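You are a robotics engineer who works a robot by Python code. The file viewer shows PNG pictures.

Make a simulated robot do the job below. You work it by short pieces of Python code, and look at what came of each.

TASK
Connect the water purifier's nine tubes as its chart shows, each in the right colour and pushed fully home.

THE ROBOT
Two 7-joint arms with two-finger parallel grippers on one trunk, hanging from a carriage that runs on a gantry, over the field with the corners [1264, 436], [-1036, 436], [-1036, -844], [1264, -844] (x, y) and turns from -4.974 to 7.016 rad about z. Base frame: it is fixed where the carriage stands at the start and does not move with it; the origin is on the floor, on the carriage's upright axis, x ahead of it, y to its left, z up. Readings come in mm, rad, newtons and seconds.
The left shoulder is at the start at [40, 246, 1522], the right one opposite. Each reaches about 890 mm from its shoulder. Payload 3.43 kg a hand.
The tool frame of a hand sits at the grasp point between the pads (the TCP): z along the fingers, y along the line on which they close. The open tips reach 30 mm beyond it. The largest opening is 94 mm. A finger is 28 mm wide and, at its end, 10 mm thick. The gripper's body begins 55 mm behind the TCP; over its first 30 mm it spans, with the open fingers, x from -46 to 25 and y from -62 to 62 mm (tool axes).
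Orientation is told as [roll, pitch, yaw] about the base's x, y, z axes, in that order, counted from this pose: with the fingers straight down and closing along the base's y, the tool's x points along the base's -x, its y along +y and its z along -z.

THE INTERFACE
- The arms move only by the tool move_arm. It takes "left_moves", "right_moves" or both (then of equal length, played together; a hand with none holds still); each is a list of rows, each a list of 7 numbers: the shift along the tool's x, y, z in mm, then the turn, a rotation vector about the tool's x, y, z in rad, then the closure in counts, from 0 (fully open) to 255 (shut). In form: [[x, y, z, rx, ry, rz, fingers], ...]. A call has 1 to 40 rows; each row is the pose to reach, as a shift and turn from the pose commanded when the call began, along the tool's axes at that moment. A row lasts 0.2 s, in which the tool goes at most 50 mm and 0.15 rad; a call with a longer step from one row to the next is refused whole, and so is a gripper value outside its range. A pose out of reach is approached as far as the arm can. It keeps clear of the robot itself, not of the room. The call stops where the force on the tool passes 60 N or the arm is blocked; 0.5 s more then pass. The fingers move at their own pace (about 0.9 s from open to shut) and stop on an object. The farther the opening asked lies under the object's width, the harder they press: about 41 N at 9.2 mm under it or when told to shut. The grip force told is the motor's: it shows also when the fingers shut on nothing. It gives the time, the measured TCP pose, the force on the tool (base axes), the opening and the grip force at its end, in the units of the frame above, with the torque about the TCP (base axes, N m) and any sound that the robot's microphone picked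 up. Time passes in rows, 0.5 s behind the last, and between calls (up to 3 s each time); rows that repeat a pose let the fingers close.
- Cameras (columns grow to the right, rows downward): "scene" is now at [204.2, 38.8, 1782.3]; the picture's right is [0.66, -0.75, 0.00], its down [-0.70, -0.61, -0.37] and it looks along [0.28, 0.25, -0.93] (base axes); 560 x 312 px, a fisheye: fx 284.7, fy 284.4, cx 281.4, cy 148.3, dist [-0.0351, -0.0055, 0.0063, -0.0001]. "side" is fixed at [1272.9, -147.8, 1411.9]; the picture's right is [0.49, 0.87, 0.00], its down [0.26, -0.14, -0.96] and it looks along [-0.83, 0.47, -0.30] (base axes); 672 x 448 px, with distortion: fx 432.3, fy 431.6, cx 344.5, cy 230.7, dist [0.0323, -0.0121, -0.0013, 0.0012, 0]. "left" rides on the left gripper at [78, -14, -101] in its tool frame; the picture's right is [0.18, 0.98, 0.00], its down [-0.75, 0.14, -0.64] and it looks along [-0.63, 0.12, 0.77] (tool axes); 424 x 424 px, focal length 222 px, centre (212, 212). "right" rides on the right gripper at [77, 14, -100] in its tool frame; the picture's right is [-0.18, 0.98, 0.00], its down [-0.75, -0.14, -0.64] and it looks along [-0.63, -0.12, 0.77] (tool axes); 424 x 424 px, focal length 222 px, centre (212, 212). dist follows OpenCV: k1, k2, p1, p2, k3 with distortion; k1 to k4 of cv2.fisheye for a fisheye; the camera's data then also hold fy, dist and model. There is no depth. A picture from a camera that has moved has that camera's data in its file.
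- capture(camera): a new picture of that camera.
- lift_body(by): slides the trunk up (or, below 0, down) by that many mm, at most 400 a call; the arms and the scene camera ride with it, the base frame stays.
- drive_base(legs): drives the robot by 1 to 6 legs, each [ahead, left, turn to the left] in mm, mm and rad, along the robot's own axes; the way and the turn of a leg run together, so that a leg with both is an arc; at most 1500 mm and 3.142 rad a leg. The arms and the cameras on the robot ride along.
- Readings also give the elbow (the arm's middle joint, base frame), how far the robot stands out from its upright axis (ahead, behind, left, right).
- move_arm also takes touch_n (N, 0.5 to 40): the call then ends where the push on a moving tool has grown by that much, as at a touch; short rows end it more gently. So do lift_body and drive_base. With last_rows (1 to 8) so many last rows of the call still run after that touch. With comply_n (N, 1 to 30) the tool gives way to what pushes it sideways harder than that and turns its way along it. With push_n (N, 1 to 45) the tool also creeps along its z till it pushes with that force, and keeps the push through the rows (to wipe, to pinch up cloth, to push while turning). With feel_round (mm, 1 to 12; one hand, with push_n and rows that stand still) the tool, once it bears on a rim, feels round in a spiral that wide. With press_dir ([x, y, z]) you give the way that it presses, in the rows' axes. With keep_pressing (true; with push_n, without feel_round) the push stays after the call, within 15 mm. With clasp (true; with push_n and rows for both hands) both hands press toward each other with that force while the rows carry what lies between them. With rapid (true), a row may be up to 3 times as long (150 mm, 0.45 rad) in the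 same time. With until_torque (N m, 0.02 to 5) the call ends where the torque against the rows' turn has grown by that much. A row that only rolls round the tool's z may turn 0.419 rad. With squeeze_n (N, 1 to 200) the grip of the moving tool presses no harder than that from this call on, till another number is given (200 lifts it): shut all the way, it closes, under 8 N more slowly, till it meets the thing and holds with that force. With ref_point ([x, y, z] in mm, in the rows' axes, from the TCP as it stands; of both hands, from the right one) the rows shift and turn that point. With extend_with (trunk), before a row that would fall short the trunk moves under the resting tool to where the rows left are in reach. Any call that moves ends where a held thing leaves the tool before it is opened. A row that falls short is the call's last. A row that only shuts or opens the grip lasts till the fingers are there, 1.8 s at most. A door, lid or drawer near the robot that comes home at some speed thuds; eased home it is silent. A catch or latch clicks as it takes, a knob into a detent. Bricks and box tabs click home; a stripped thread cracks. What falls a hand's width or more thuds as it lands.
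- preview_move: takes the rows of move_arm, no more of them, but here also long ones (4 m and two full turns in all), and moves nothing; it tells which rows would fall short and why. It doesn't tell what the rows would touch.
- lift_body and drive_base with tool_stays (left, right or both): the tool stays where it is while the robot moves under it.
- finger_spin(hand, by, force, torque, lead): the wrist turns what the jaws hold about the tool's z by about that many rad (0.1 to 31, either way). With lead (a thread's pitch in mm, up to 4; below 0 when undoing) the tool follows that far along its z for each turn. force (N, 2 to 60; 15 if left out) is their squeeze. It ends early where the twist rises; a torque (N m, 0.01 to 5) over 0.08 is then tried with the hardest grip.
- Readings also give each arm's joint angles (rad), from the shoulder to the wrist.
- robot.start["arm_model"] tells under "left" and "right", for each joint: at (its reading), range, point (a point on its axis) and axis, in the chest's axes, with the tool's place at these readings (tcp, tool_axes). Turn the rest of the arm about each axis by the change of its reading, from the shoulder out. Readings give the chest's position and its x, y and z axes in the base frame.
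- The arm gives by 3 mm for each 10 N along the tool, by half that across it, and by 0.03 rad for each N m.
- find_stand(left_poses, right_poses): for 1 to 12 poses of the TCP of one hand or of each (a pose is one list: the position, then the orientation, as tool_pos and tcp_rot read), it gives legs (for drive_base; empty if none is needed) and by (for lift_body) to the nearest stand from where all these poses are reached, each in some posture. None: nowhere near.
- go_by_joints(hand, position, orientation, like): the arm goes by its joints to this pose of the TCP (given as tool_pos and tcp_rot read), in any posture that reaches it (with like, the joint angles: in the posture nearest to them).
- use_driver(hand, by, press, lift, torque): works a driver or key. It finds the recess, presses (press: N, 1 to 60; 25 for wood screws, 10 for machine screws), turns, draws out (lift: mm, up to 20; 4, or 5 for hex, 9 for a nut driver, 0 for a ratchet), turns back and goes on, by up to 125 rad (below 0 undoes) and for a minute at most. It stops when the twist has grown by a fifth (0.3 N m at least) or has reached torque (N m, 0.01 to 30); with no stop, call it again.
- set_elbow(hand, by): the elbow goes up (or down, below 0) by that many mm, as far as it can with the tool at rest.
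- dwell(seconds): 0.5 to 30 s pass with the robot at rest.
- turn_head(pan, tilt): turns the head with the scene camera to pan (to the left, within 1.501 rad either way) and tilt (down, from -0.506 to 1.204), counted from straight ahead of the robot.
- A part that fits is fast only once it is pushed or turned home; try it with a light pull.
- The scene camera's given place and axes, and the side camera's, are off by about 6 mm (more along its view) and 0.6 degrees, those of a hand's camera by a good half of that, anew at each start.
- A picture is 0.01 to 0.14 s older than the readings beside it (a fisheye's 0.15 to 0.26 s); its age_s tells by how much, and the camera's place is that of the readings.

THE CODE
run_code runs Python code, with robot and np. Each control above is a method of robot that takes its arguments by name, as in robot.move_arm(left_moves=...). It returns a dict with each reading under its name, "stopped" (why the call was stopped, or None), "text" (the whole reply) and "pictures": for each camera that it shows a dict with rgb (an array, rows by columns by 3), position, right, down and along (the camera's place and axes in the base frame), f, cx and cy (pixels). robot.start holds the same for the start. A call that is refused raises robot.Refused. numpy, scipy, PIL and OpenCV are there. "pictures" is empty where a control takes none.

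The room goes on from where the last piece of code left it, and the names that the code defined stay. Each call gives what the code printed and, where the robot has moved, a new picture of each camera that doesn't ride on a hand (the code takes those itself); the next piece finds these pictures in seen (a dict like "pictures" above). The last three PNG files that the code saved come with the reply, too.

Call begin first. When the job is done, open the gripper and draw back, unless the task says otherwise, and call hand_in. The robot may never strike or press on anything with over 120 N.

Request:
begin()

```text
The code runs in /workdir/runs/start0.
time_s: 0.0
left_tool_pos: [385.0, 523.1, 1460.0]
left_tcp_rot: [0.0, 0.0, -0.001]
left_ft_force: [-0.1, 0.3, 0.3]
left_wrist_torque: [0.01, 0.01, -0.05]
left_width: 93.8
left_grip_force: 0.0
left_joint angles: [-0.087, 2.201, 0.131, 1.756, -1.459, 0.62, 1.862]
left_elbow: [90.7, 517.5, 1722.1]
right_tool_pos: [463.7, 27.4, 998.8]
right_tcp_rot: [0.001, 0.0, -0.001]
right_ft_force: [-0.2, -0.1, 0.4]
right_wrist_torque: [0.04, 0.0, 0.0]
right_width: 94.3
right_grip_force: 0.0
right_joint angles: [0.29, -0.178, -0.525, 1.257, -0.138, -1.595, 0.689]
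right_elbow: [159.7, -172.6, 1214.5]
trunk travel left (down, up): [-675.0, 106.0]
robot x, y, heading: [-1.3, -0.8, 0.003]
stands out: [517.0, 94.0, 595.0, 313.0]
chest position: [-0.6, -0.2, 1521.3]
chest axes: [[1.0, 0.0, 0.0], [0.0, 1.0, 0.0], [0.0, 0.0, 1.0]]
head pan, tilt: [0.721, 1.19]
at 0 s; pictures: scene, side
```

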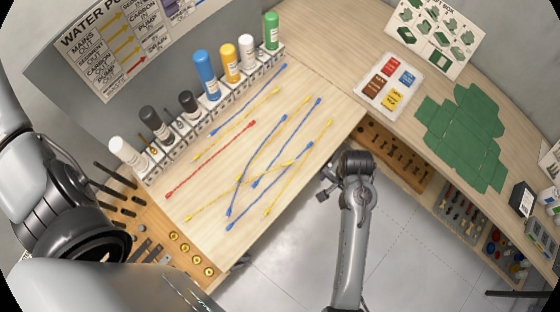

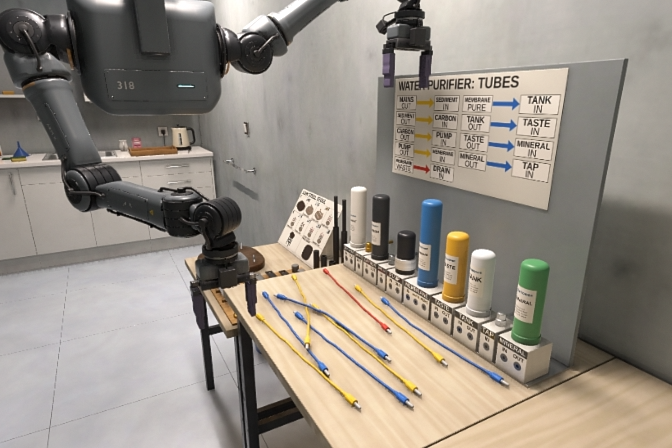

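```python
import numpy as np, cv2, json
from PIL import Image
s=robot.start
for k,v in s.items():
    if k not in('pictures','text'): print(k,v)
for k,p in s['pictures'].items():
    print(k,{a:b for a,b in p.items() if a!='rgb'})
def save(p,name,scale=2,crop=None):
    im=p['rgb'] if isinstance(p,dict) else p
    if crop: im=im[crop[1]:crop[3],crop[0]:crop[2]]
    im=cv2.resize(np.ascontiguousarray(im),None,fx=scale,fy=scale,interpolation=cv2.INTER_CUBIC)
    Image.fromarray(im).save(name)
save(s['pictures']['side'],'a.png',4,(330,50,630,410))
save(s['pictures']['scene'],'b.png',4,(40,0,380,280))
r=robot.capture(camera='left'); print(r.keys()); save(r['pictures']['left'],'c.png',2)
```

```text
stopped None
time_s 0.0
left_tool_pos [385.0, 523.1, 1460.0]
left_tcp_rot [0.0, 0.0, -0.001]
left_ft_force [-0.1, 0.3, 0.3]
left_wrist_torque [0.01, 0.01, -0.05]
left_width 93.8
left_grip_force 0.0
left_joint angles [-0.087, 2.201, 0.131, 1.756, -1.459, 0.62, 1.862]
left_elbow [90.7, 517.5, 1722.1]
right_tool_pos [463.7, 27.4, 998.8]
right_tcp_rot [0.001, 0.0, -0.001]
right_ft_force [-0.2, -0.1, 0.4]
right_wrist_torque [0.04, 0.0, 0.0]
right_width 94.3
right_grip_force 0.0
right_joint angles [0.29, -0.178, -0.525, 1.257, -0.138, -1.595, 0.689]
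right_elbow [159.7, -172.6, 1214.5]
trunk travel left (down, up) [-675.0, 106.0]
robot x, y, heading [-1.3, -0.8, 0.003]
stands out [517.0, 94.0, 595.0, 313.0]
chest position [-0.6, -0.2, 1521.3]
chest axes [[1.0, 0.0, 0.0], [0.0, 1.0, 0.0], [0.0, 0.0, 1.0]]
head pan, tilt [0.721, 1.19]
arm_model {'left': {'at': [-0.08744, 2.20086, 0.1309, 1.75632, -1.45997, 0.61907, 1.86279], 'range': [[-1.15192, 2.96706], [-0.40143, 2.56563], [-2.56563, 2.56563], [0.03491, 2.51327], [-1.46608, 1.46608], [-2.00713, 2.00713], [-3.00197, 3.00197]], 'point': [[40.0, 173.2, 0.0], [40.0, 246.2, 0.0], [45.2, 328.3, 59.7], [88.6, 517.5, 199.4], [370.6, 478.4, 192.1], [383.6, 521.8, 128.4], [383.6, 521.8, 73.4]], 'axis': [[0.0, -1.0, 0.0], [0.9962, 0.0, -0.0873], [-0.0514, -0.808, -0.5869], [0.0601, 0.5841, -0.8095], [-0.2344, -0.78, -0.5802], [-0.9577, 0.2878, -0.0001], [-0.0001, 0.0, 1.0]], 'slides': [False, False, False, False, False, False, False], 'tcp': [383.6, 521.8, -61.6], 'tool_axes': [[-1.0, 0.0, -0.0001], [0.0, 1.0, 0.0], [0.0001, 0.0, -1.0]]}, 'right': {'at': [0.28955, -0.17733, -0.52482, 1.25629, -0.13875, -1.59471, 0.6901], 'range': [[-1.15192, 2.96706], [-0.40143, 2.56563], [-2.56563, 2.56563], [0.03491, 2.51327], [-1.46608, 1.46608], [-2.00713, 2.00713], [-3.00197, 3.00197]], 'point': [[40.0, -173.2, 0.0], [40.0, -246.2, 0.0], [68.6, -228.3, -95.9], [160.4, -171.0, -309.2], [402.0, -22.3, -333.8], [462.3, 27.4, -331.9], [462.3, 27.4, -386.9]], 'axis': [[0.0, -1.0, 0.0], [-0.9584, 0.0, -0.2855], [0.281, 0.1764, -0.9434], [0.5237, -0.8519, -0.0033], [0.0184, 0.0152, -0.9997], [0.6365, -0.7713, 0.0], [0.0, 0.0, -1.0]], 'slides': [False, False, False, False, False, False, False], 'tcp': [462.3, 27.4, -521.9], 'tool_axes': [[-1.0, 0.0003, 0.0], [0.0003, 1.0, 0.0], [0.0, 0.0, -1.0]]}}
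scene {'position': array([ 204.2,   38.8, 1782.3]), 'right': array([ 0.66  , -0.7513,  0.    ]), 'down': array([-0.6974, -0.6127, -0.3718]), 'along': array([ 0.2793,  0.2454, -0.9283]), 'f': 284.7, 'cx': 281.4, 'cy': 148.3, 'fy': 284.4, 'dist': array([-0.0351, -0.0055,  0.0063, -0.0001]), 'model': 'fisheye', 'age_s': 0.207}
right {'position': array([ 385.3,   43.5, 1100.6]), 'right': array([ 0.1835,  0.9831, -0.0011]), 'down': array([ 0.754 , -0.14  ,  0.6417]), 'along': array([ 0.6307, -0.1186, -0.7669]), 'f': 221.7, 'cx': 212.0, 'cy': 212.0, 'age_s': 0.035}
left {'position': array([ 304.7,  506.6, 1563.6]), 'right': array([-1.847e-01,  9.828e-01, -5.000e-04]), 'down': array([0.7529, 0.1418, 0.6426]), 'along': array([ 0.6316,  0.1183, -0.7662]), 'f': 221.7, 'cx': 212.0, 'cy': 212.0, 'age_s': 0.043}
side {'position': array([1272.9, -147.8, 1411.9]), 'right': array([0.4886, 0.8725, 0.    ]), 'down': array([ 0.2576, -0.1442, -0.9554]), 'along': array([-0.8336,  0.4668, -0.2952]), 'f': 432.3, 'cx': 344.5, 'cy': 230.7, 'fy': 431.6, 'dist': array([ 0.0323, -0.0121, -0.0013,  0.0012,  0.    ]), 'model': 'radial', 'age_s': 0.041}
dict_keys(['stopped', 'text', 'taken', 'pictures'])
at 0 s; pictures: a.png, b.png, c.png
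```

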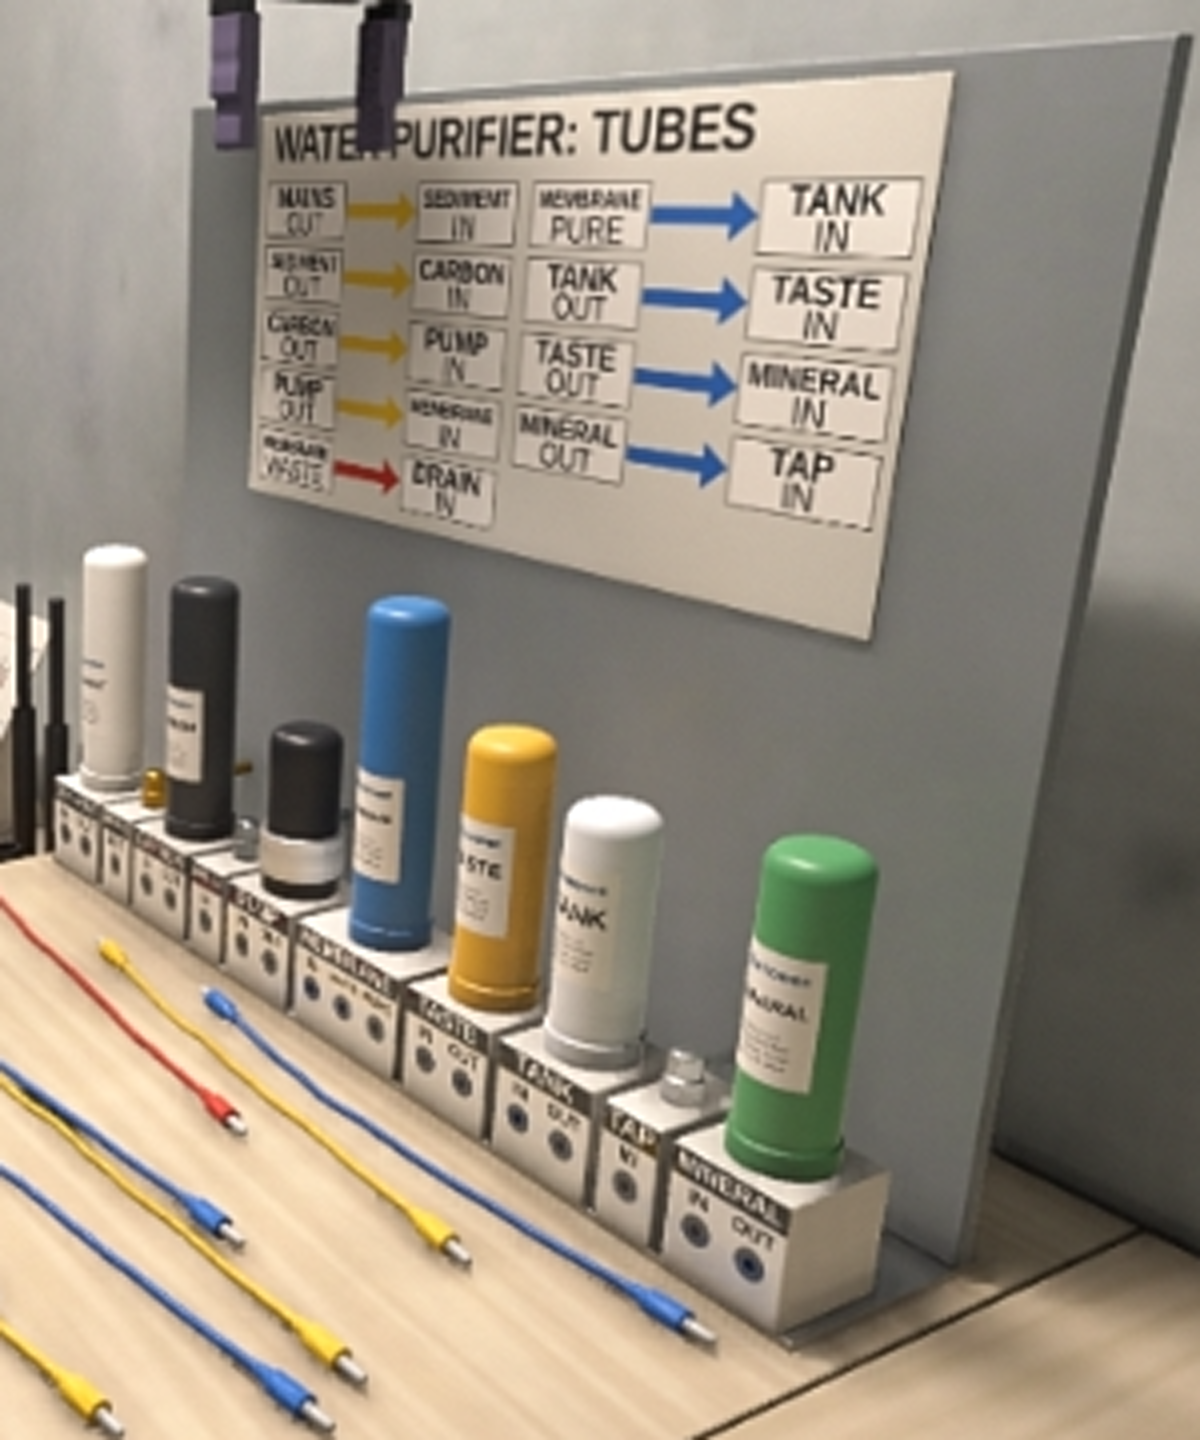

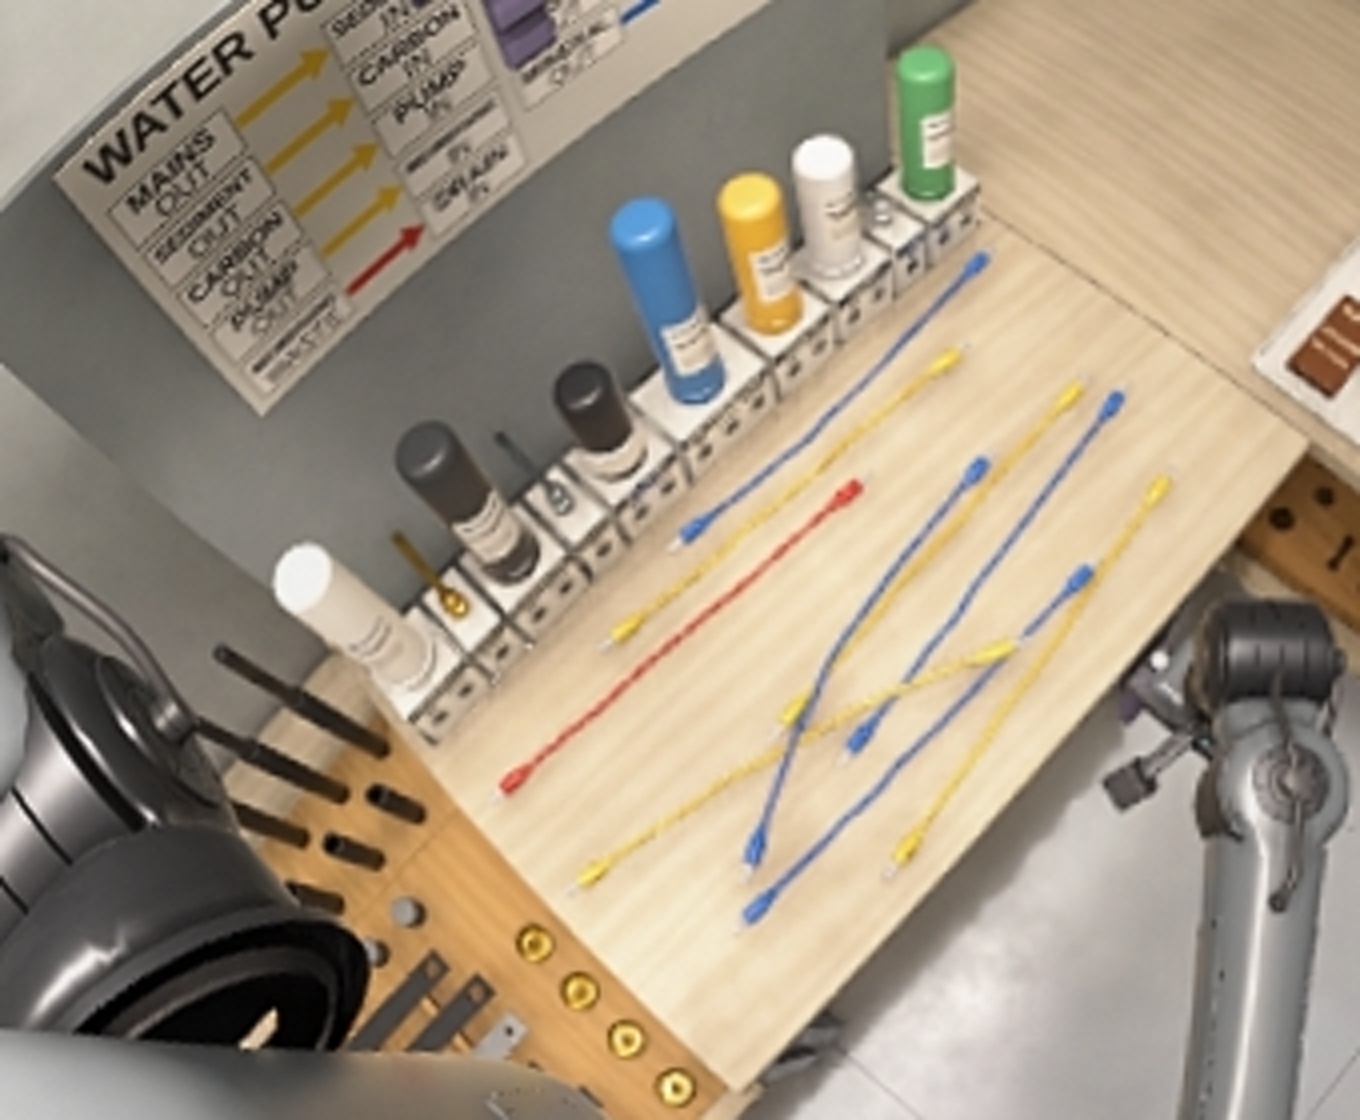

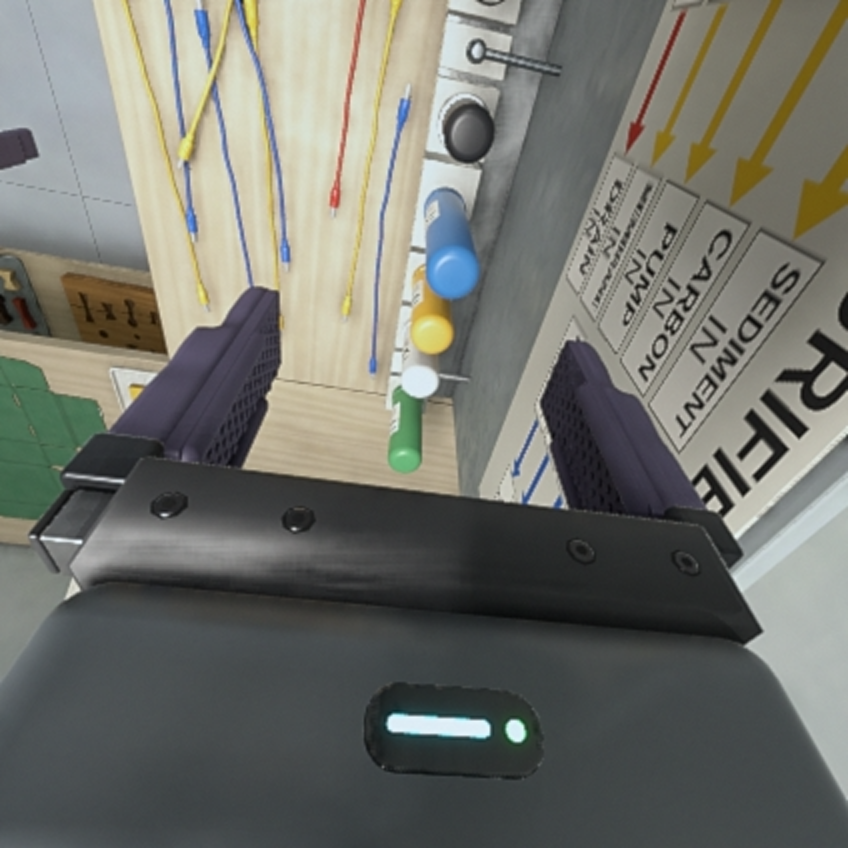

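```python
from scipy.spatial.transform import Rotation as Rot
from scipy.optimize import least_squares
np.set_printoptions(precision=2,suppress=True,linewidth=160)
def camR(p): return np.stack([p['right'],p['down'],p['along']],1)
def Kmat(p): return np.array([[p['f'],0,p['cx']],[0,p.get('fy',p['f']),p['cy']],[0,0,1.]])
def ray(p,uv):
    uv=np.array(uv,float).reshape(1,1,2)
    m=p.get('model')
    if m=='fisheye': n=cv2.fisheye.undistortPoints(uv,Kmat(p),np.array(p['dist'],float))[0,0]
    elif m=='radial': n=cv2.undistortPoints(uv,Kmat(p),np.array(p['dist'],float))[0,0]
    else: n=(uv[0,0]-[p['cx'],p['cy']])/p['f']
    d=camR(p)@np.array([n[0],n[1],1.]); return np.array(p['position'],float),d/np.linalg.norm(d)
def proj(p,X):
    X=np.atleast_2d(np.array(X,float)); c=(X-p['position'])@camR(p)
    m=p.get('model')
    if m=='fisheye': return cv2.fisheye.projectPoints(c.reshape(-1,1,3),np.zeros(3),np.zeros(3),Kmat(p),np.array(p['dist'],float))[0].reshape(-1,2)
    if m=='radial': return cv2.projectPoints(c.reshape(-1,1,3),np.zeros(3),np.zeros(3),Kmat(p),np.array(p['dist'],float))[0].reshape(-1,2)
    return c[:,:2]/c[:,2:]*p['f']+[p['cx'],p['cy']]
def tri(obs):
    A=np.zeros((3,3));b=np.zeros(3);rs=[ray(p,uv) for p,uv in obs]
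    for o,d in rs:
        M=np.eye(3)-np.outer(d,d);A+=M;b+=M@o
    X=np.linalg.solve(A,b)
    return X,[round(float(np.linalg.norm(np.cross(X-o,d))),1) for o,d in rs]
def onplane(p,uv,ax,val):
    o,d=ray(p,uv); return o+d*(val-o[ax])/d[ax]
sc=s['pictures']['scene'];sd=s['pictures']['side'];lf=r['pictures']['left']
b=lambda u,v:(40+u/4-.375,v/4-.375)
a=lambda u,v:(330+u/4-.375,50+v/4-.375)
print('red plug r',tri([(sc,b(848,491)),(sd,a(220,1108)),(lf,(335/2,195/2))]))
print('blue plug r',tri([(sc,b(976,264)),(sd,a(665,1310)),(lf,(373/2,365/2))]))
print('blue plug l',tri([(sc,b(693,531)),(sd,a(220,1005)),(lf,(403/2,110/2))]))
print('green top',tri([(sc,b(925,62)),(sd,a(820,850)),(lf,(404/2,458/2))]))
print('blue top',tri([(sc,b(645,220)),(sd,a(408,606)),(lf,(455/2,275/2))]))
print('white top',tri([(sc,b(303,572)),(sd,a(115,552))]))
print('mineral out',tri([(sc,b(968,218)),(sd,a(748,1264))]))
print('sed in',tri([(sc,b(438,717)),(sd,a(66,832))]))
print('board corner',tri([(sc,b(55,178)),(sd,a(264,113))]))
print('chart bl',tri([(sc,b(263,414)),(sd,a(248,487))]))
for q in [(733,1090),(1308,440),(370,680),(990,215)]: print(onplane(sc,b(*q),2,830))
```

```text
red plug r (array([482.09, 415.44, 868.38]), [11.6, 7.6, 5.2])
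blue plug r (array([756.89, 501.36, 865.23]), [11.3, 6.8, 6.0])
blue plug l (array([363.44, 495.64, 868.07]), [11.2, 6.9, 5.8])
green top (array([ 757.62,  567.88, 1103.73]), [9.4, 3.5, 7.6])
blue top (array([ 453.29,  565.36, 1165.55]), [6.7, 5.0, 2.3])
white top (array([  99.42,  566.47, 1136.98]), [6.4, 6.4])
mineral out (array([778.  , 538.24, 891.61]), [8.1, 8.1])
sed in (array([ 76.03, 537.11, 893.93]), [8.3, 8.3])
board corner (array([ 152.97,  655.32, 1467.5 ]), [3.0, 3.0])
chart bl (array([ 151.59,  657.87, 1190.6 ]), [7.1, 7.1])
[ 30.02 144.11 830.  ]
[839.34 145.24 830.  ]
[ 38.82 668.98 830.  ]
[843.27 566.98 830.  ]
at 0 s; pictures: none, as the robot has not moved
```

```python
ims=[]
for pan,tilt in [(1.5,0.7),(0.0,0.8),(-1.4,0.8),(1.5,1.2)]:
    robot.turn_head(pan=pan,tilt=tilt)
    p=robot.capture(camera='scene')['pictures']['scene']; ims.append(p)
save(np.vstack([np.hstack([ims[0]['rgb'],ims[1]['rgb']]),np.hstack([ims[2]['rgb'],ims[3]['rgb']])]),'a.png',1.5)
save(sd,'b.png',5,(160,180,300,350))
save(sd,'c.png',6,(350,0,470,110))
r=robot.turn_head(pan=0,tilt=1.0);print(r['text'])
```

```text
time_s: 10.4
left_tool_pos: [385.0, 523.1, 1460.0]
left_tcp_rot: [0.0, 0.0, -0.001]
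left_ft_force: [-0.4, 0.1, 0.1]
left_wrist_torque: [0.0, 0.06, -0.05]
left_width: 93.8
left_grip_force: 0.1
left_joint angles: [-0.087, 2.201, 0.131, 1.756, -1.459, 0.62, 1.862]
left_elbow: [90.7, 517.5, 1722.1]
right_tool_pos: [463.7, 27.4, 998.8]
right_tcp_rot: [0.001, 0.0, -0.001]
right_ft_force: [-0.5, -0.7, -0.3]
right_wrist_torque: [0.04, 0.02, -0.01]
right_width: 94.3
right_grip_force: 0.2
right_joint angles: [0.29, -0.178, -0.525, 1.257, -0.138, -1.595, 0.689]
right_elbow: [159.7, -172.6, 1214.5]
trunk travel left (down, up): [-675.0, 106.0]
robot x, y, heading: [-1.3, -0.8, 0.003]
stands out: [517.0, 94.0, 595.0, 313.0]
chest position: [-0.6, -0.2, 1521.3]
chest axes: [[1.0, 0.0, 0.0], [0.0, 1.0, 0.0], [0.0, 0.0, 1.0]]
head pan, tilt: [-0.002, 1.0]
at 10 s; pictures: scene, side, a.png, b.png, c.png
```

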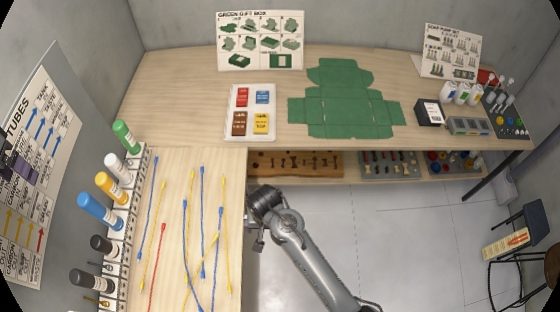

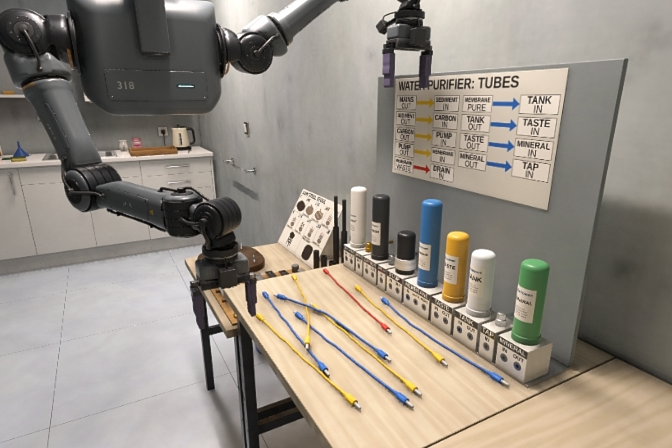

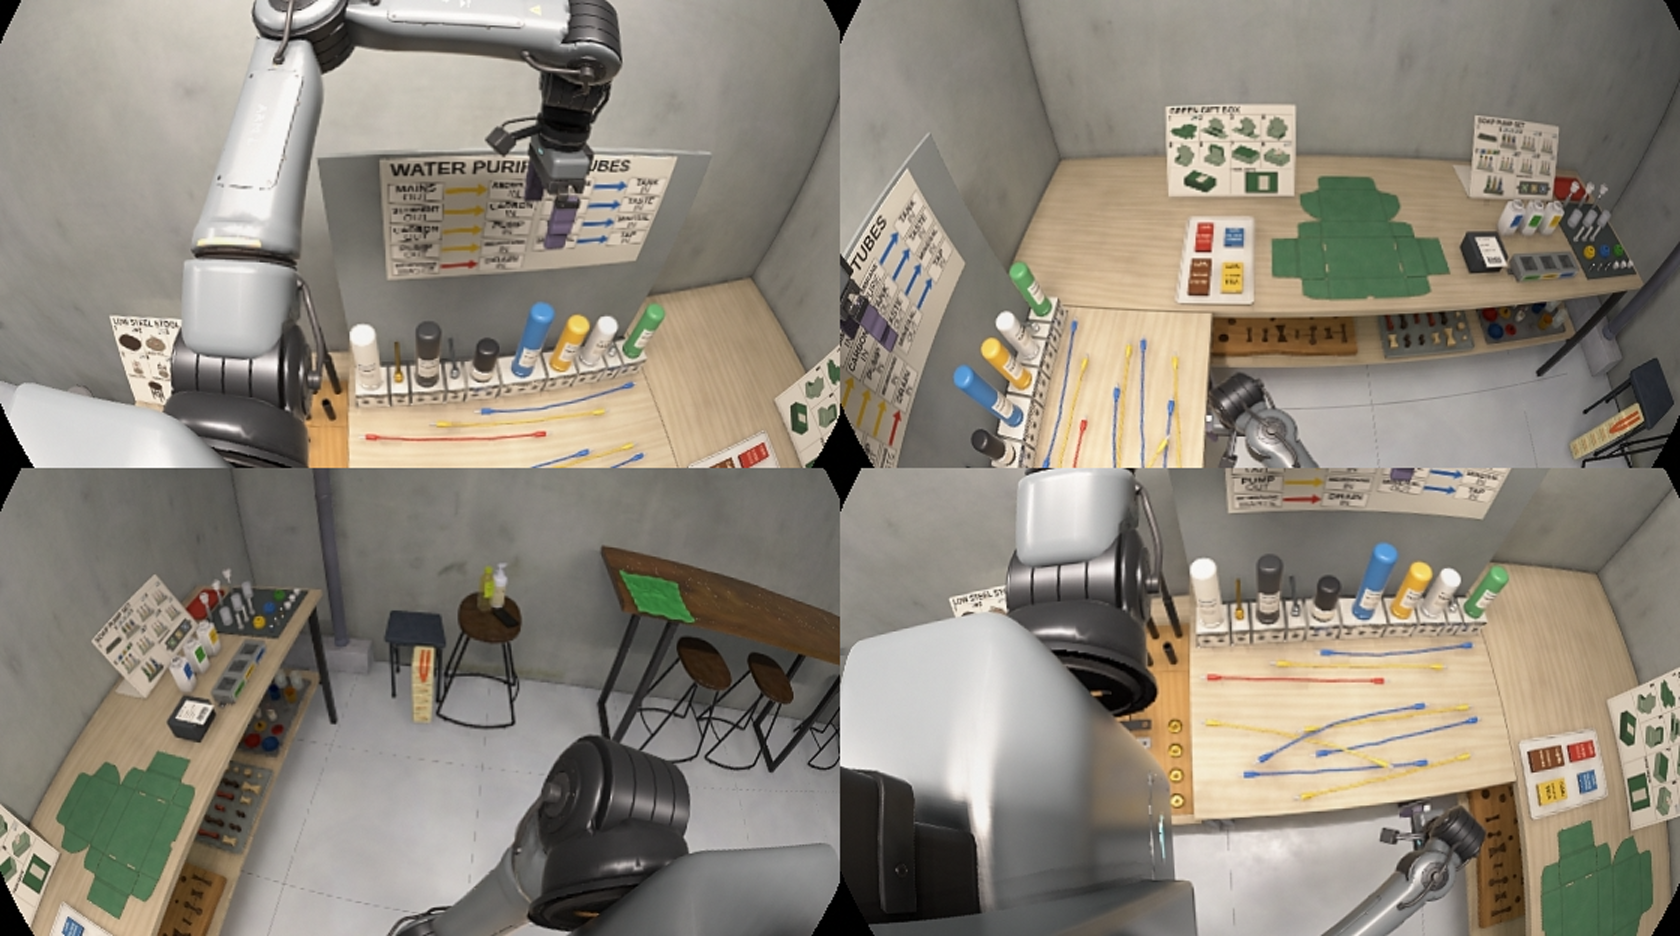

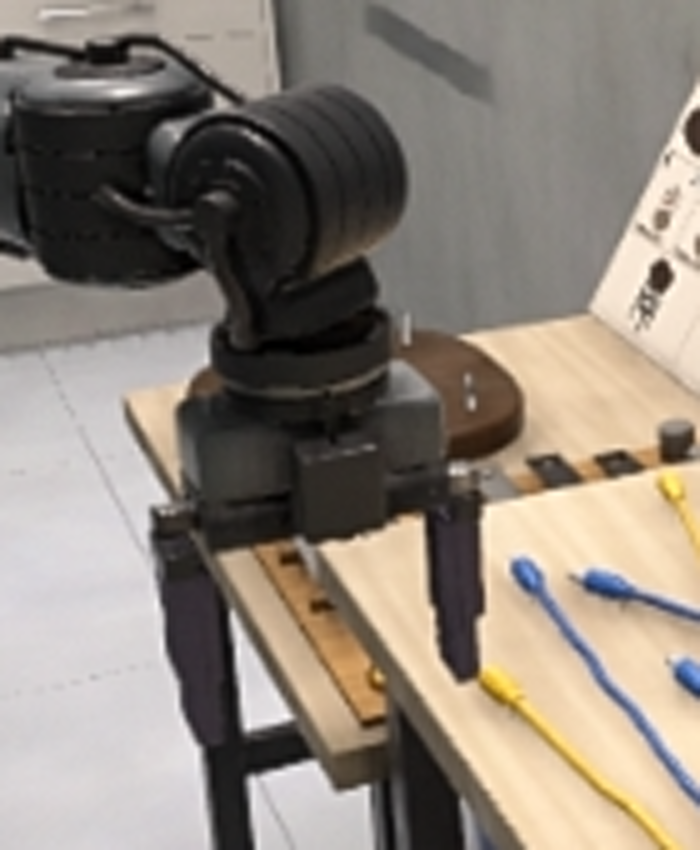

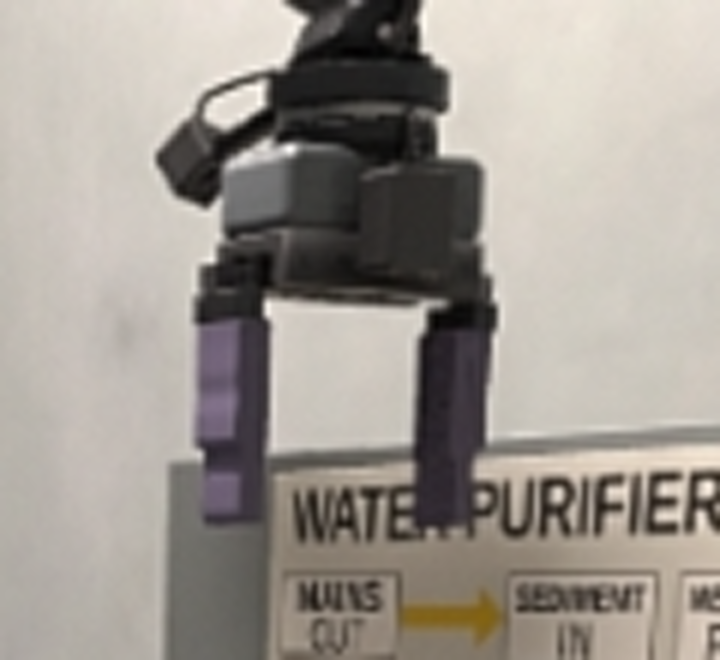

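```python
R0=np.diag([-1.,1,-1])
ST={}
def upd(r):
    for k,v in r.items():
        if k not in('pictures',): ST[k]=v
    return r
def rpy2R(rpy): return Rot.from_euler('xyz',rpy).as_matrix()@R0
def R2rpy(R): return Rot.from_matrix(R@R0).as_euler('xyz')
def pose(h): return np.array(ST[h+'_tool_pos'],float),rpy2R(ST[h+'_tcp_rot'])
def Rt(az,tilt):
    # az: heading (deg) of the tool's -x (forward); tilt (deg): fingers lean forward
    return Rot.from_euler('z',az,degrees=True).as_matrix()@Rot.from_euler('y',-tilt,degrees=True).as_matrix()@R0
GR={'left':0,'right':0}
def cnt(w): return int(round(np.clip(255*(1-w/94.),0,255)))
def mkrows(h,wps,step=30,rstep=0.12,grip=None):
    p0,Ra=pose(h); g=GR[h] if grip is None else grip
    rows=[];pc,Rc=p0,Ra
    for p,R in wps:
        p=pc if p is None else np.array(p,float); R=Rc if R is None else R
        rv=Rot.from_matrix(Rc.T@R).as_rotvec()
        n=max(1,int(np.ceil(max(np.linalg.norm(p-pc)/step,np.linalg.norm(rv)/rstep))))
        for i in range(1,n+1):
            t=i/n; pi=pc+(p-pc)*t; Ri=Rc@Rot.from_rotvec(rv*t).as_matrix()
            rows.append([*map(float,Ra.T@(pi-p0)),*map(float,Rot.from_matrix(Ra.T@Ri).as_rotvec()),g])
        pc,Rc=p,R
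    return rows
def show(h,r=None):
    p,R=pose(h); f=-R[:,0]
    az=np.degrees(np.arctan2(-R[0,1],R[1,1]))
    print(h,'pos',p,'az %.1f tilt %.1f roll %.1f'%(az,np.degrees(np.arcsin(f[2])),np.degrees(np.arcsin(R[2,1]))),'F',ST[h+'_ft_force'],'w',ST[h+'_width'],'gf',ST[h+'_grip_force'],'q',ST[h+'_joint angles'],'stop',ST.get('stopped'))
def extra(r):
    ls=[l for l in r['text'].split('\n') if not any(l.startswith(k) for k in('time_s','left_','right_','trunk travel','robot x','stands out','chest','head pan'))]
    if ls: print('  >>',' | '.join(ls))
def go(h,wps,step=30,rstep=0.12,grip=None,hold=0,quiet=False,**kw):
    if isinstance(wps,tuple): wps=[wps]
    rows=mkrows(h,wps,step,rstep,grip)
    rows+= [rows[-1]]*hold
    assert len(rows)<=40,len(rows)
    if grip is not None: GR[h]=grip
    r=upd(robot.move_arm(**{h+'_moves':rows},**kw))
    if not quiet: show(h)
    extra(r); return r
def prev(h,wps):
    if isinstance(wps,tuple): wps=[wps]
    r=robot.preview_move(**{h+'_moves':mkrows(h,wps,100,0.3)}); print(r['text']); return r
def cap(c): return robot.capture(camera=c)['pictures'][c]
def base(): return np.array(ST['robot x, y, heading'],float)
upd(r)
r=upd(robot.drive_base(legs=[[0,-300,0]])); extra(r); print(base())
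go('right',([420,-500,1200],Rt(0,0)))
prev('left',([380,0,1250],Rt(0,0)))
```

```text
[  -0.4 -299.2    0. ]
right pos [ 418.7 -499.8 1198.9] az -0.1 tilt 0.0 roll 0.1 F [0.3, 0.2, 0.4] w 94.3 gf 0.2 q [1.688, 0.733, -1.923, 2.011, -1.286, -0.035, 2.827] stop None
  >> right joints allow a turn about the tool's z of: [0.175, -5.934]
every row is in reach
at 18 s; pictures: scene, side
```

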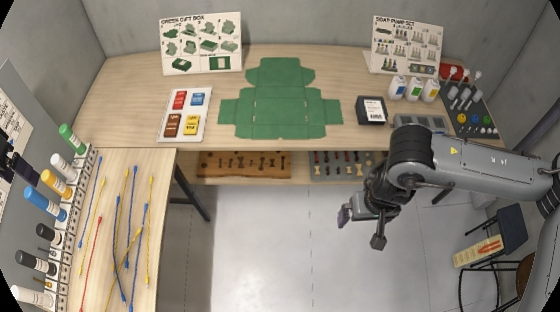

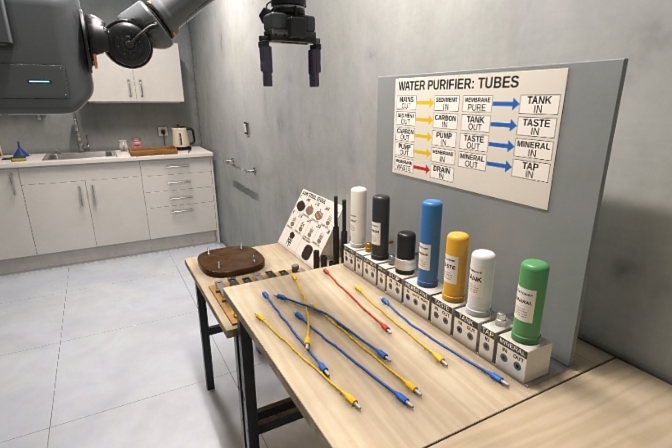

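```python
go('left',([250,130,1400],Rt(0,0)))
AM=s['arm_model']
def fk(h,q,allp=False):
    m=AM[h]; T=np.eye(4); pts=[]
    for i in range(7):
        a=np.array(m['axis'][i]);a=a/np.linalg.norm(a);p=np.array(m['point'][i])
        pts.append(T[:3,:3]@p+T[:3,3])
        R=Rot.from_rotvec(a*(q[i]-m['at'][i])).as_matrix();M=np.eye(4);M[:3,:3]=R;M[:3,3]=p-R@p
        T=T@M
    p=T[:3,:3]@np.array(m['tcp'])+T[:3,3];R=T[:3,:3]@np.array(m['tool_axes']).T
    return (p,R,np.array(pts)) if allp else (p,R)
def chest(): return np.array(ST['chest position']),np.array(ST['chest axes']).T
for h in('left','right'):
    p,R=fk(h,ST[h+'_joint angles']);c,C=chest();print(C@p+c,pose(h)[0],Rot.from_matrix((C@R).T@pose(h)[1]).as_rotvec())
r=upd(robot.drive_base(legs=[[0,0,1.568]])); extra(r); print(base())
print(r['text'])
```

```text
left pos [ 250.6  131.7 1398.6] az -0.1 tilt 0.1 roll 0.1 F [0.7, -0.5, 0.2] w 93.8 gf 0.1 q [0.487, 2.234, -0.311, 2.459, -1.241, 0.548, 2.288] stop None
  >> left joints allow a turn about the tool's z of: [5.236, -0.698]
[ 250.51  131.   1399.22] [ 250.6  131.7 1398.6] [0. 0. 0.]
[ 418.53 -500.47 1198.8 ] [ 418.9 -499.5 1198.9] [-0. -0.  0.]
[   0.2  -299.9     1.57]
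time_s: 23.6
left_tool_pos: [-430.1, -47.5, 1398.5]
left_tcp_rot: [0.001, 0.0, 1.569]
left_ft_force: [0.1, 0.0, -0.3]
left_wrist_torque: [0.01, -0.01, -0.01]
left_width: 93.8
left_grip_force: 0.0
left_joint angles: [0.483, 2.232, -0.307, 2.457, -1.241, 0.552, 2.286]
left_elbow: [-517.4, -327.5, 1717.2]
right_tool_pos: [201.1, 119.3, 1199.7]
right_tcp_rot: [0.0, 0.0, 1.568]
right_ft_force: [1.0, -0.8, 0.2]
right_wrist_torque: [0.01, -0.02, 0.01]
right_width: 94.3
right_grip_force: 0.0
right_joint angles: [1.689, 0.733, -1.922, 2.011, -1.288, -0.033, 2.829]
right_elbow: [451.7, 9.3, 1549.4]
trunk travel left (down, up): [-679.0, 102.0]
robot x, y, heading: [0.2, -299.9, 1.566]
stands out: [474.0, 100.0, 604.0, 526.0]
chest position: [-0.2, -300.0, 1525.8]
chest axes: [[0.0017, 1.0, 0.0], [-1.0, 0.0017, -0.0001], [-0.0001, 0.0, 1.0]]
head pan, tilt: [-0.002, 1.0]
at 24 s; pictures: scene, side
```

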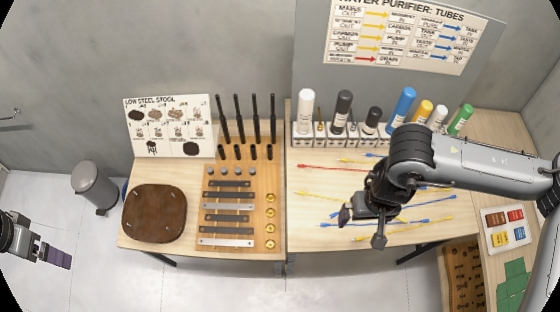

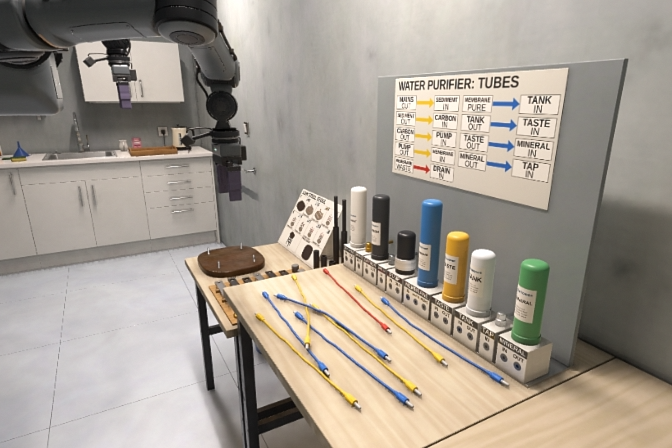

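```python
def ik(h,p,R,q0,wmid=0.02):
    rg=np.array(AM[h]['range']);mid=rg.mean(1);hw=(rg[:,1]-rg[:,0])/2
    def f(q):
        pp,RR=fk(h,q)
        return np.r_[(pp-p)/100,Rot.from_matrix(R.T@RR).as_rotvec(),wmid*((q-mid)/hw)**3]
    x=least_squares(f,np.clip(q0,rg[:,0]+.02,rg[:,1]-.02),bounds=(rg[:,0],rg[:,1]),max_nfev=60)
    q=x.x;e=np.linalg.norm(x.fun[:6]);mg=np.minimum(q-rg[:,0],rg[:,1]-q)
    return q,e,mg.min()
q0=np.array([0.29,0.2,-0.3,1.257,-0.138,-1.2,0.2])
for P in [(450,-246,-400),(450,-246,-500),(500,-100,-450),(400,-246,-600)]:
    print(P)
    for az in(-135,-90,-45,0,45,90,135):
        q,e,m=ik('right',np.array(P,float),Rt(az,25),q0)
        print(az,q,'err %.3f margin %.2f'%(e,m),'elbow',fk('right',q,True)[2][3].round())
```

```text
(450, -246, -400)
-135 [ 0.16  0.21 -0.27  1.85  0.   -2.01  2.55] err 0.321 margin 0.00 elbow [ 121. -307. -325.]
-90 [ 0.2   0.35 -0.47  1.88  0.   -2.01  1.96] err 0.080 margin 0.00 elbow [ 132. -349. -311.]
-45 [ 0.1   0.47 -0.51  2.02  0.17 -1.77  1.17] err 0.000 margin 0.24 elbow [  99. -385. -305.]
0 [-0.09  0.1  -0.2   2.09  0.68 -1.55 -0.46] err 0.000 margin 0.43 elbow [  41. -274. -339.]
45 [ 0.04 -0.14  0.09  1.99  0.87 -1.82 -1.71] err 0.000 margin 0.18 elbow [  86. -202. -334.]
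90 [ 0.2  -0.35  0.46  1.88  0.01 -2.01 -1.97] err 0.080 margin 0.00 elbow [ 131. -144. -311.]
135 [ 0.15 -0.21  0.27  1.85  0.   -2.01 -2.55] err 0.321 margin 0.00 elbow [ 121. -185. -325.]
(450, -246, -500)
-135 [ 0.29  0.19 -0.42  1.41  0.22 -2.01  2.45] err 0.002 margin 0.00 elbow [ 162. -298. -313.]
-90 [ 0.26  0.38 -0.72  1.59  0.4  -1.84  1.78] err 0.000 margin 0.17 elbow [ 146. -353. -305.]
-45 [ 0.09  0.45 -0.66  1.78  0.48 -1.51  1.  ] err 0.000 margin 0.49 elbow [  92. -377. -310.]
0 [ 0.02  0.58 -0.37  1.84 -0.76 -1.09  1.3 ] err 0.000 margin 0.68 elbow [  75. -422. -289.]
45 [ 0.09  0.59 -0.24  1.7  -1.15 -0.71  0.74] err 0.001 margin 0.32 elbow [  97. -428. -282.]
90 [ 0.18 -0.26  0.39  1.59  0.42 -1.84 -2.32] err 0.000 margin 0.15 elbow [ 128. -172. -320.]
135 [ 0.29 -0.19  0.41  1.41 -0.19 -2.01 -2.46] err 0.001 margin 0.00 elbow [ 162. -195. -314.]
(500, -100, -450)
-135 [ 0.48 -0.07 -0.47  1.23  0.01 -2.01  2.77] err 0.104 margin 0.00 elbow [ 220. -208. -287.]
-90 [ 0.53  0.1  -0.9   1.34  0.38 -1.97  1.92] err 0.000 margin 0.04 elbow [ 230. -255. -282.]
-45 [ 0.42  0.24 -0.92  1.6   0.28 -1.72  1.35] err 0.000 margin 0.29 elbow [ 195. -303. -298.]
0 [ 0.22  0.23 -0.51  1.74 -0.61 -1.41  1.15] err 0.000 margin 0.60 elbow [ 140. -309. -319.]
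45 [ 0.13 -0.21  0.13  1.66 -1.   -1.43  0.09] err 0.001 margin 0.19 elbow [ 114. -178. -325.]
90 [ 0.26 -0.3   0.01  1.52  0.64 -1.8  -2.14] err 0.001 margin 0.10 elbow [ 153. -145. -305.]
135 [ 0.4  -0.28  0.09  1.31  0.09 -1.99 -2.37] err 0.000 margin 0.01 elbow [ 195. -156. -289.]
(400, -246, -600)
-135 [ 0.23  0.16 -0.59  1.18  0.78 -1.78  2.05] err 0.000 margin 0.23 elbow [ 143. -284. -322.]
-90 [ 0.15  0.31 -0.79  1.4   0.69 -1.59  1.62] err 0.000 margin 0.42 elbow [ 111. -330. -322.]
-45 [-0.04  0.41 -0.69  1.6   0.5  -1.25  1.05] err 0.000 margin 0.76 elbow [  52. -361. -320.]
0 [-0.05  0.66 -0.65  1.69 -0.23 -0.89  1.06] err 0.000 margin 0.83 elbow [  51. -438. -281.]
45 [-0.08  0.55 -0.3   1.56 -0.79 -0.63  0.4 ] err 0.000 margin 0.68 elbow [  46. -415. -295.]
90 [ 0.27  0.63 -0.57  1.29 -1.15 -0.37 -0.05] err 0.001 margin 0.31 elbow [ 140. -433. -266.]
135 [ 0.24 -0.16  0.61  1.16 -0.85 -1.78 -2.  ] err 0.000 margin 0.23 elbow [ 146. -210. -321.]
at 24 s; pictures: none, as the robot has not moved
```

```python
def toch(p,R):
    c,C=chest(); return C.T@(np.array(p,float)-c),C.T@R
P=np.array([246,100,1080.]);R=Rt(90,10)
q,e,m=ik('right',*toch(P,R),np.array([0.0,0.58,-0.37,1.84,-0.5,-1.09,1.0]));print(q,e,m)
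r=upd(robot.go_by_joints(hand='right',position=P.tolist(),orientation=R2rpy(R).tolist(),like=q.tolist()));show('right');extra(r)
def drive_to(x,y,hd=np.pi/2,**kw):
    b=base();d=np.array([x,y])-b[:2];c,s_=np.cos(b[2]),np.sin(b[2])
    legs=[[float(c*d[0]+s_*d[1]),float(-s_*d[0]+c*d[1]),0.]]
    if abs(hd-b[2])>0.02: legs.append([0,0,float(hd-b[2])])
    r=upd(robot.drive_base(legs=legs,**kw));extra(r);print('base',base(),r['stopped']);return r
drive_to(200,-100)
upd(robot.turn_head(pan=-0.4,tilt=1.1))
p=cap('right');save(p,'a.png',2)
```

```text
[-0.13  0.16 -0.22  2.03  0.59 -1.73 -0.33] 0.000298666774125401 0.28122548611842
right pos [ 246.7   99.6 1079.8] az 89.9 tilt 10.4 roll 0.0 F [0.2, -0.4, -0.7] w 94.3 gf 0.1 q [-0.14, 0.148, -0.201, 2.04, 0.539, -1.717, -0.297] stop None
base [199.4  -96.7    1.57] None
at 32 s; pictures: scene, side, a.png
```

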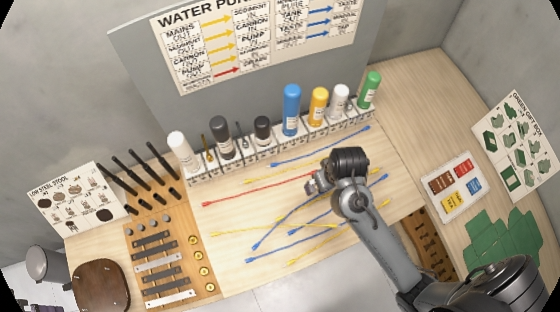

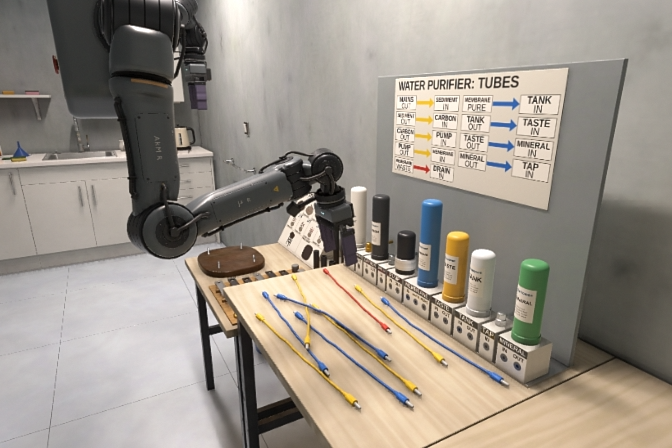

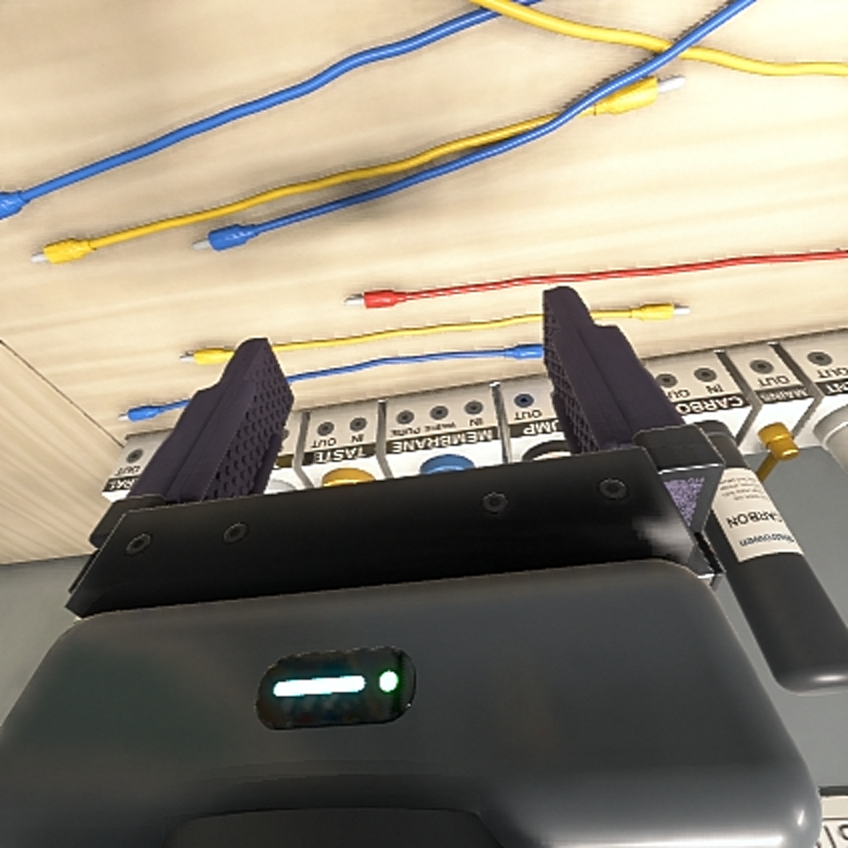

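```python
VIEWS=[]
def snap(h='right',tag=''):
    p=dict(cap(h)); p['tp'],p['tR']=pose(h); p['hand']=h; p['tag']=tag; p['id']=len(VIEWS); VIEWS.append(p); return p
def up(p,scale=2,crop=(0,0,424,280)):
    im=p['rgb'][crop[1]:crop[3],crop[0]:crop[2]]
    return cv2.resize(np.ascontiguousarray(im[::-1,::-1]),None,fx=scale,fy=scale,interpolation=cv2.INTER_CUBIC)
def wr(im,name): Image.fromarray(np.ascontiguousarray(im)).save(name)
go('right',([446,330,960],Rt(90,30)))
drive_to(200,20)
go('right',([446,460,950],Rt(90,30)))
v=snap(tag='survey')
wr(up(v,3),'a.png')
print(v['tR'].T@(v['position']-v['tp']), v['tR'].T@camR(v))
```

```text
right pos [445.6 329.9 959.8] az 89.7 tilt 29.9 roll 0.0 F [-0.1, 0.5, 0.5] w 94.3 gf 0.0 q [-0.269, -0.084, 0.07, 1.749, 0.016, -0.953, -0.12] stop None
  >> right joints allow a turn about the tool's z of: [0.349, -5.411]
base [195.8   15.8    1.57] None
right pos [447.3 460.9 951.1] az 89.8 tilt 29.9 roll -0.1 F [0.1, 0.5, -0.2] w 94.3 gf 0.0 q [-0.223, -0.077, 0.07, 1.681, 0.019, -0.932, -0.119] stop None
  >> right joints allow a turn about the tool's z of: [0.349, -5.411]
[ 76.16  15.28 -98.75] [[-0.18 -0.75 -0.63]
 [ 0.98 -0.14 -0.12]
 [ 0.   -0.64  0.77]]
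at 36 s; pictures: scene, side, a.png
```

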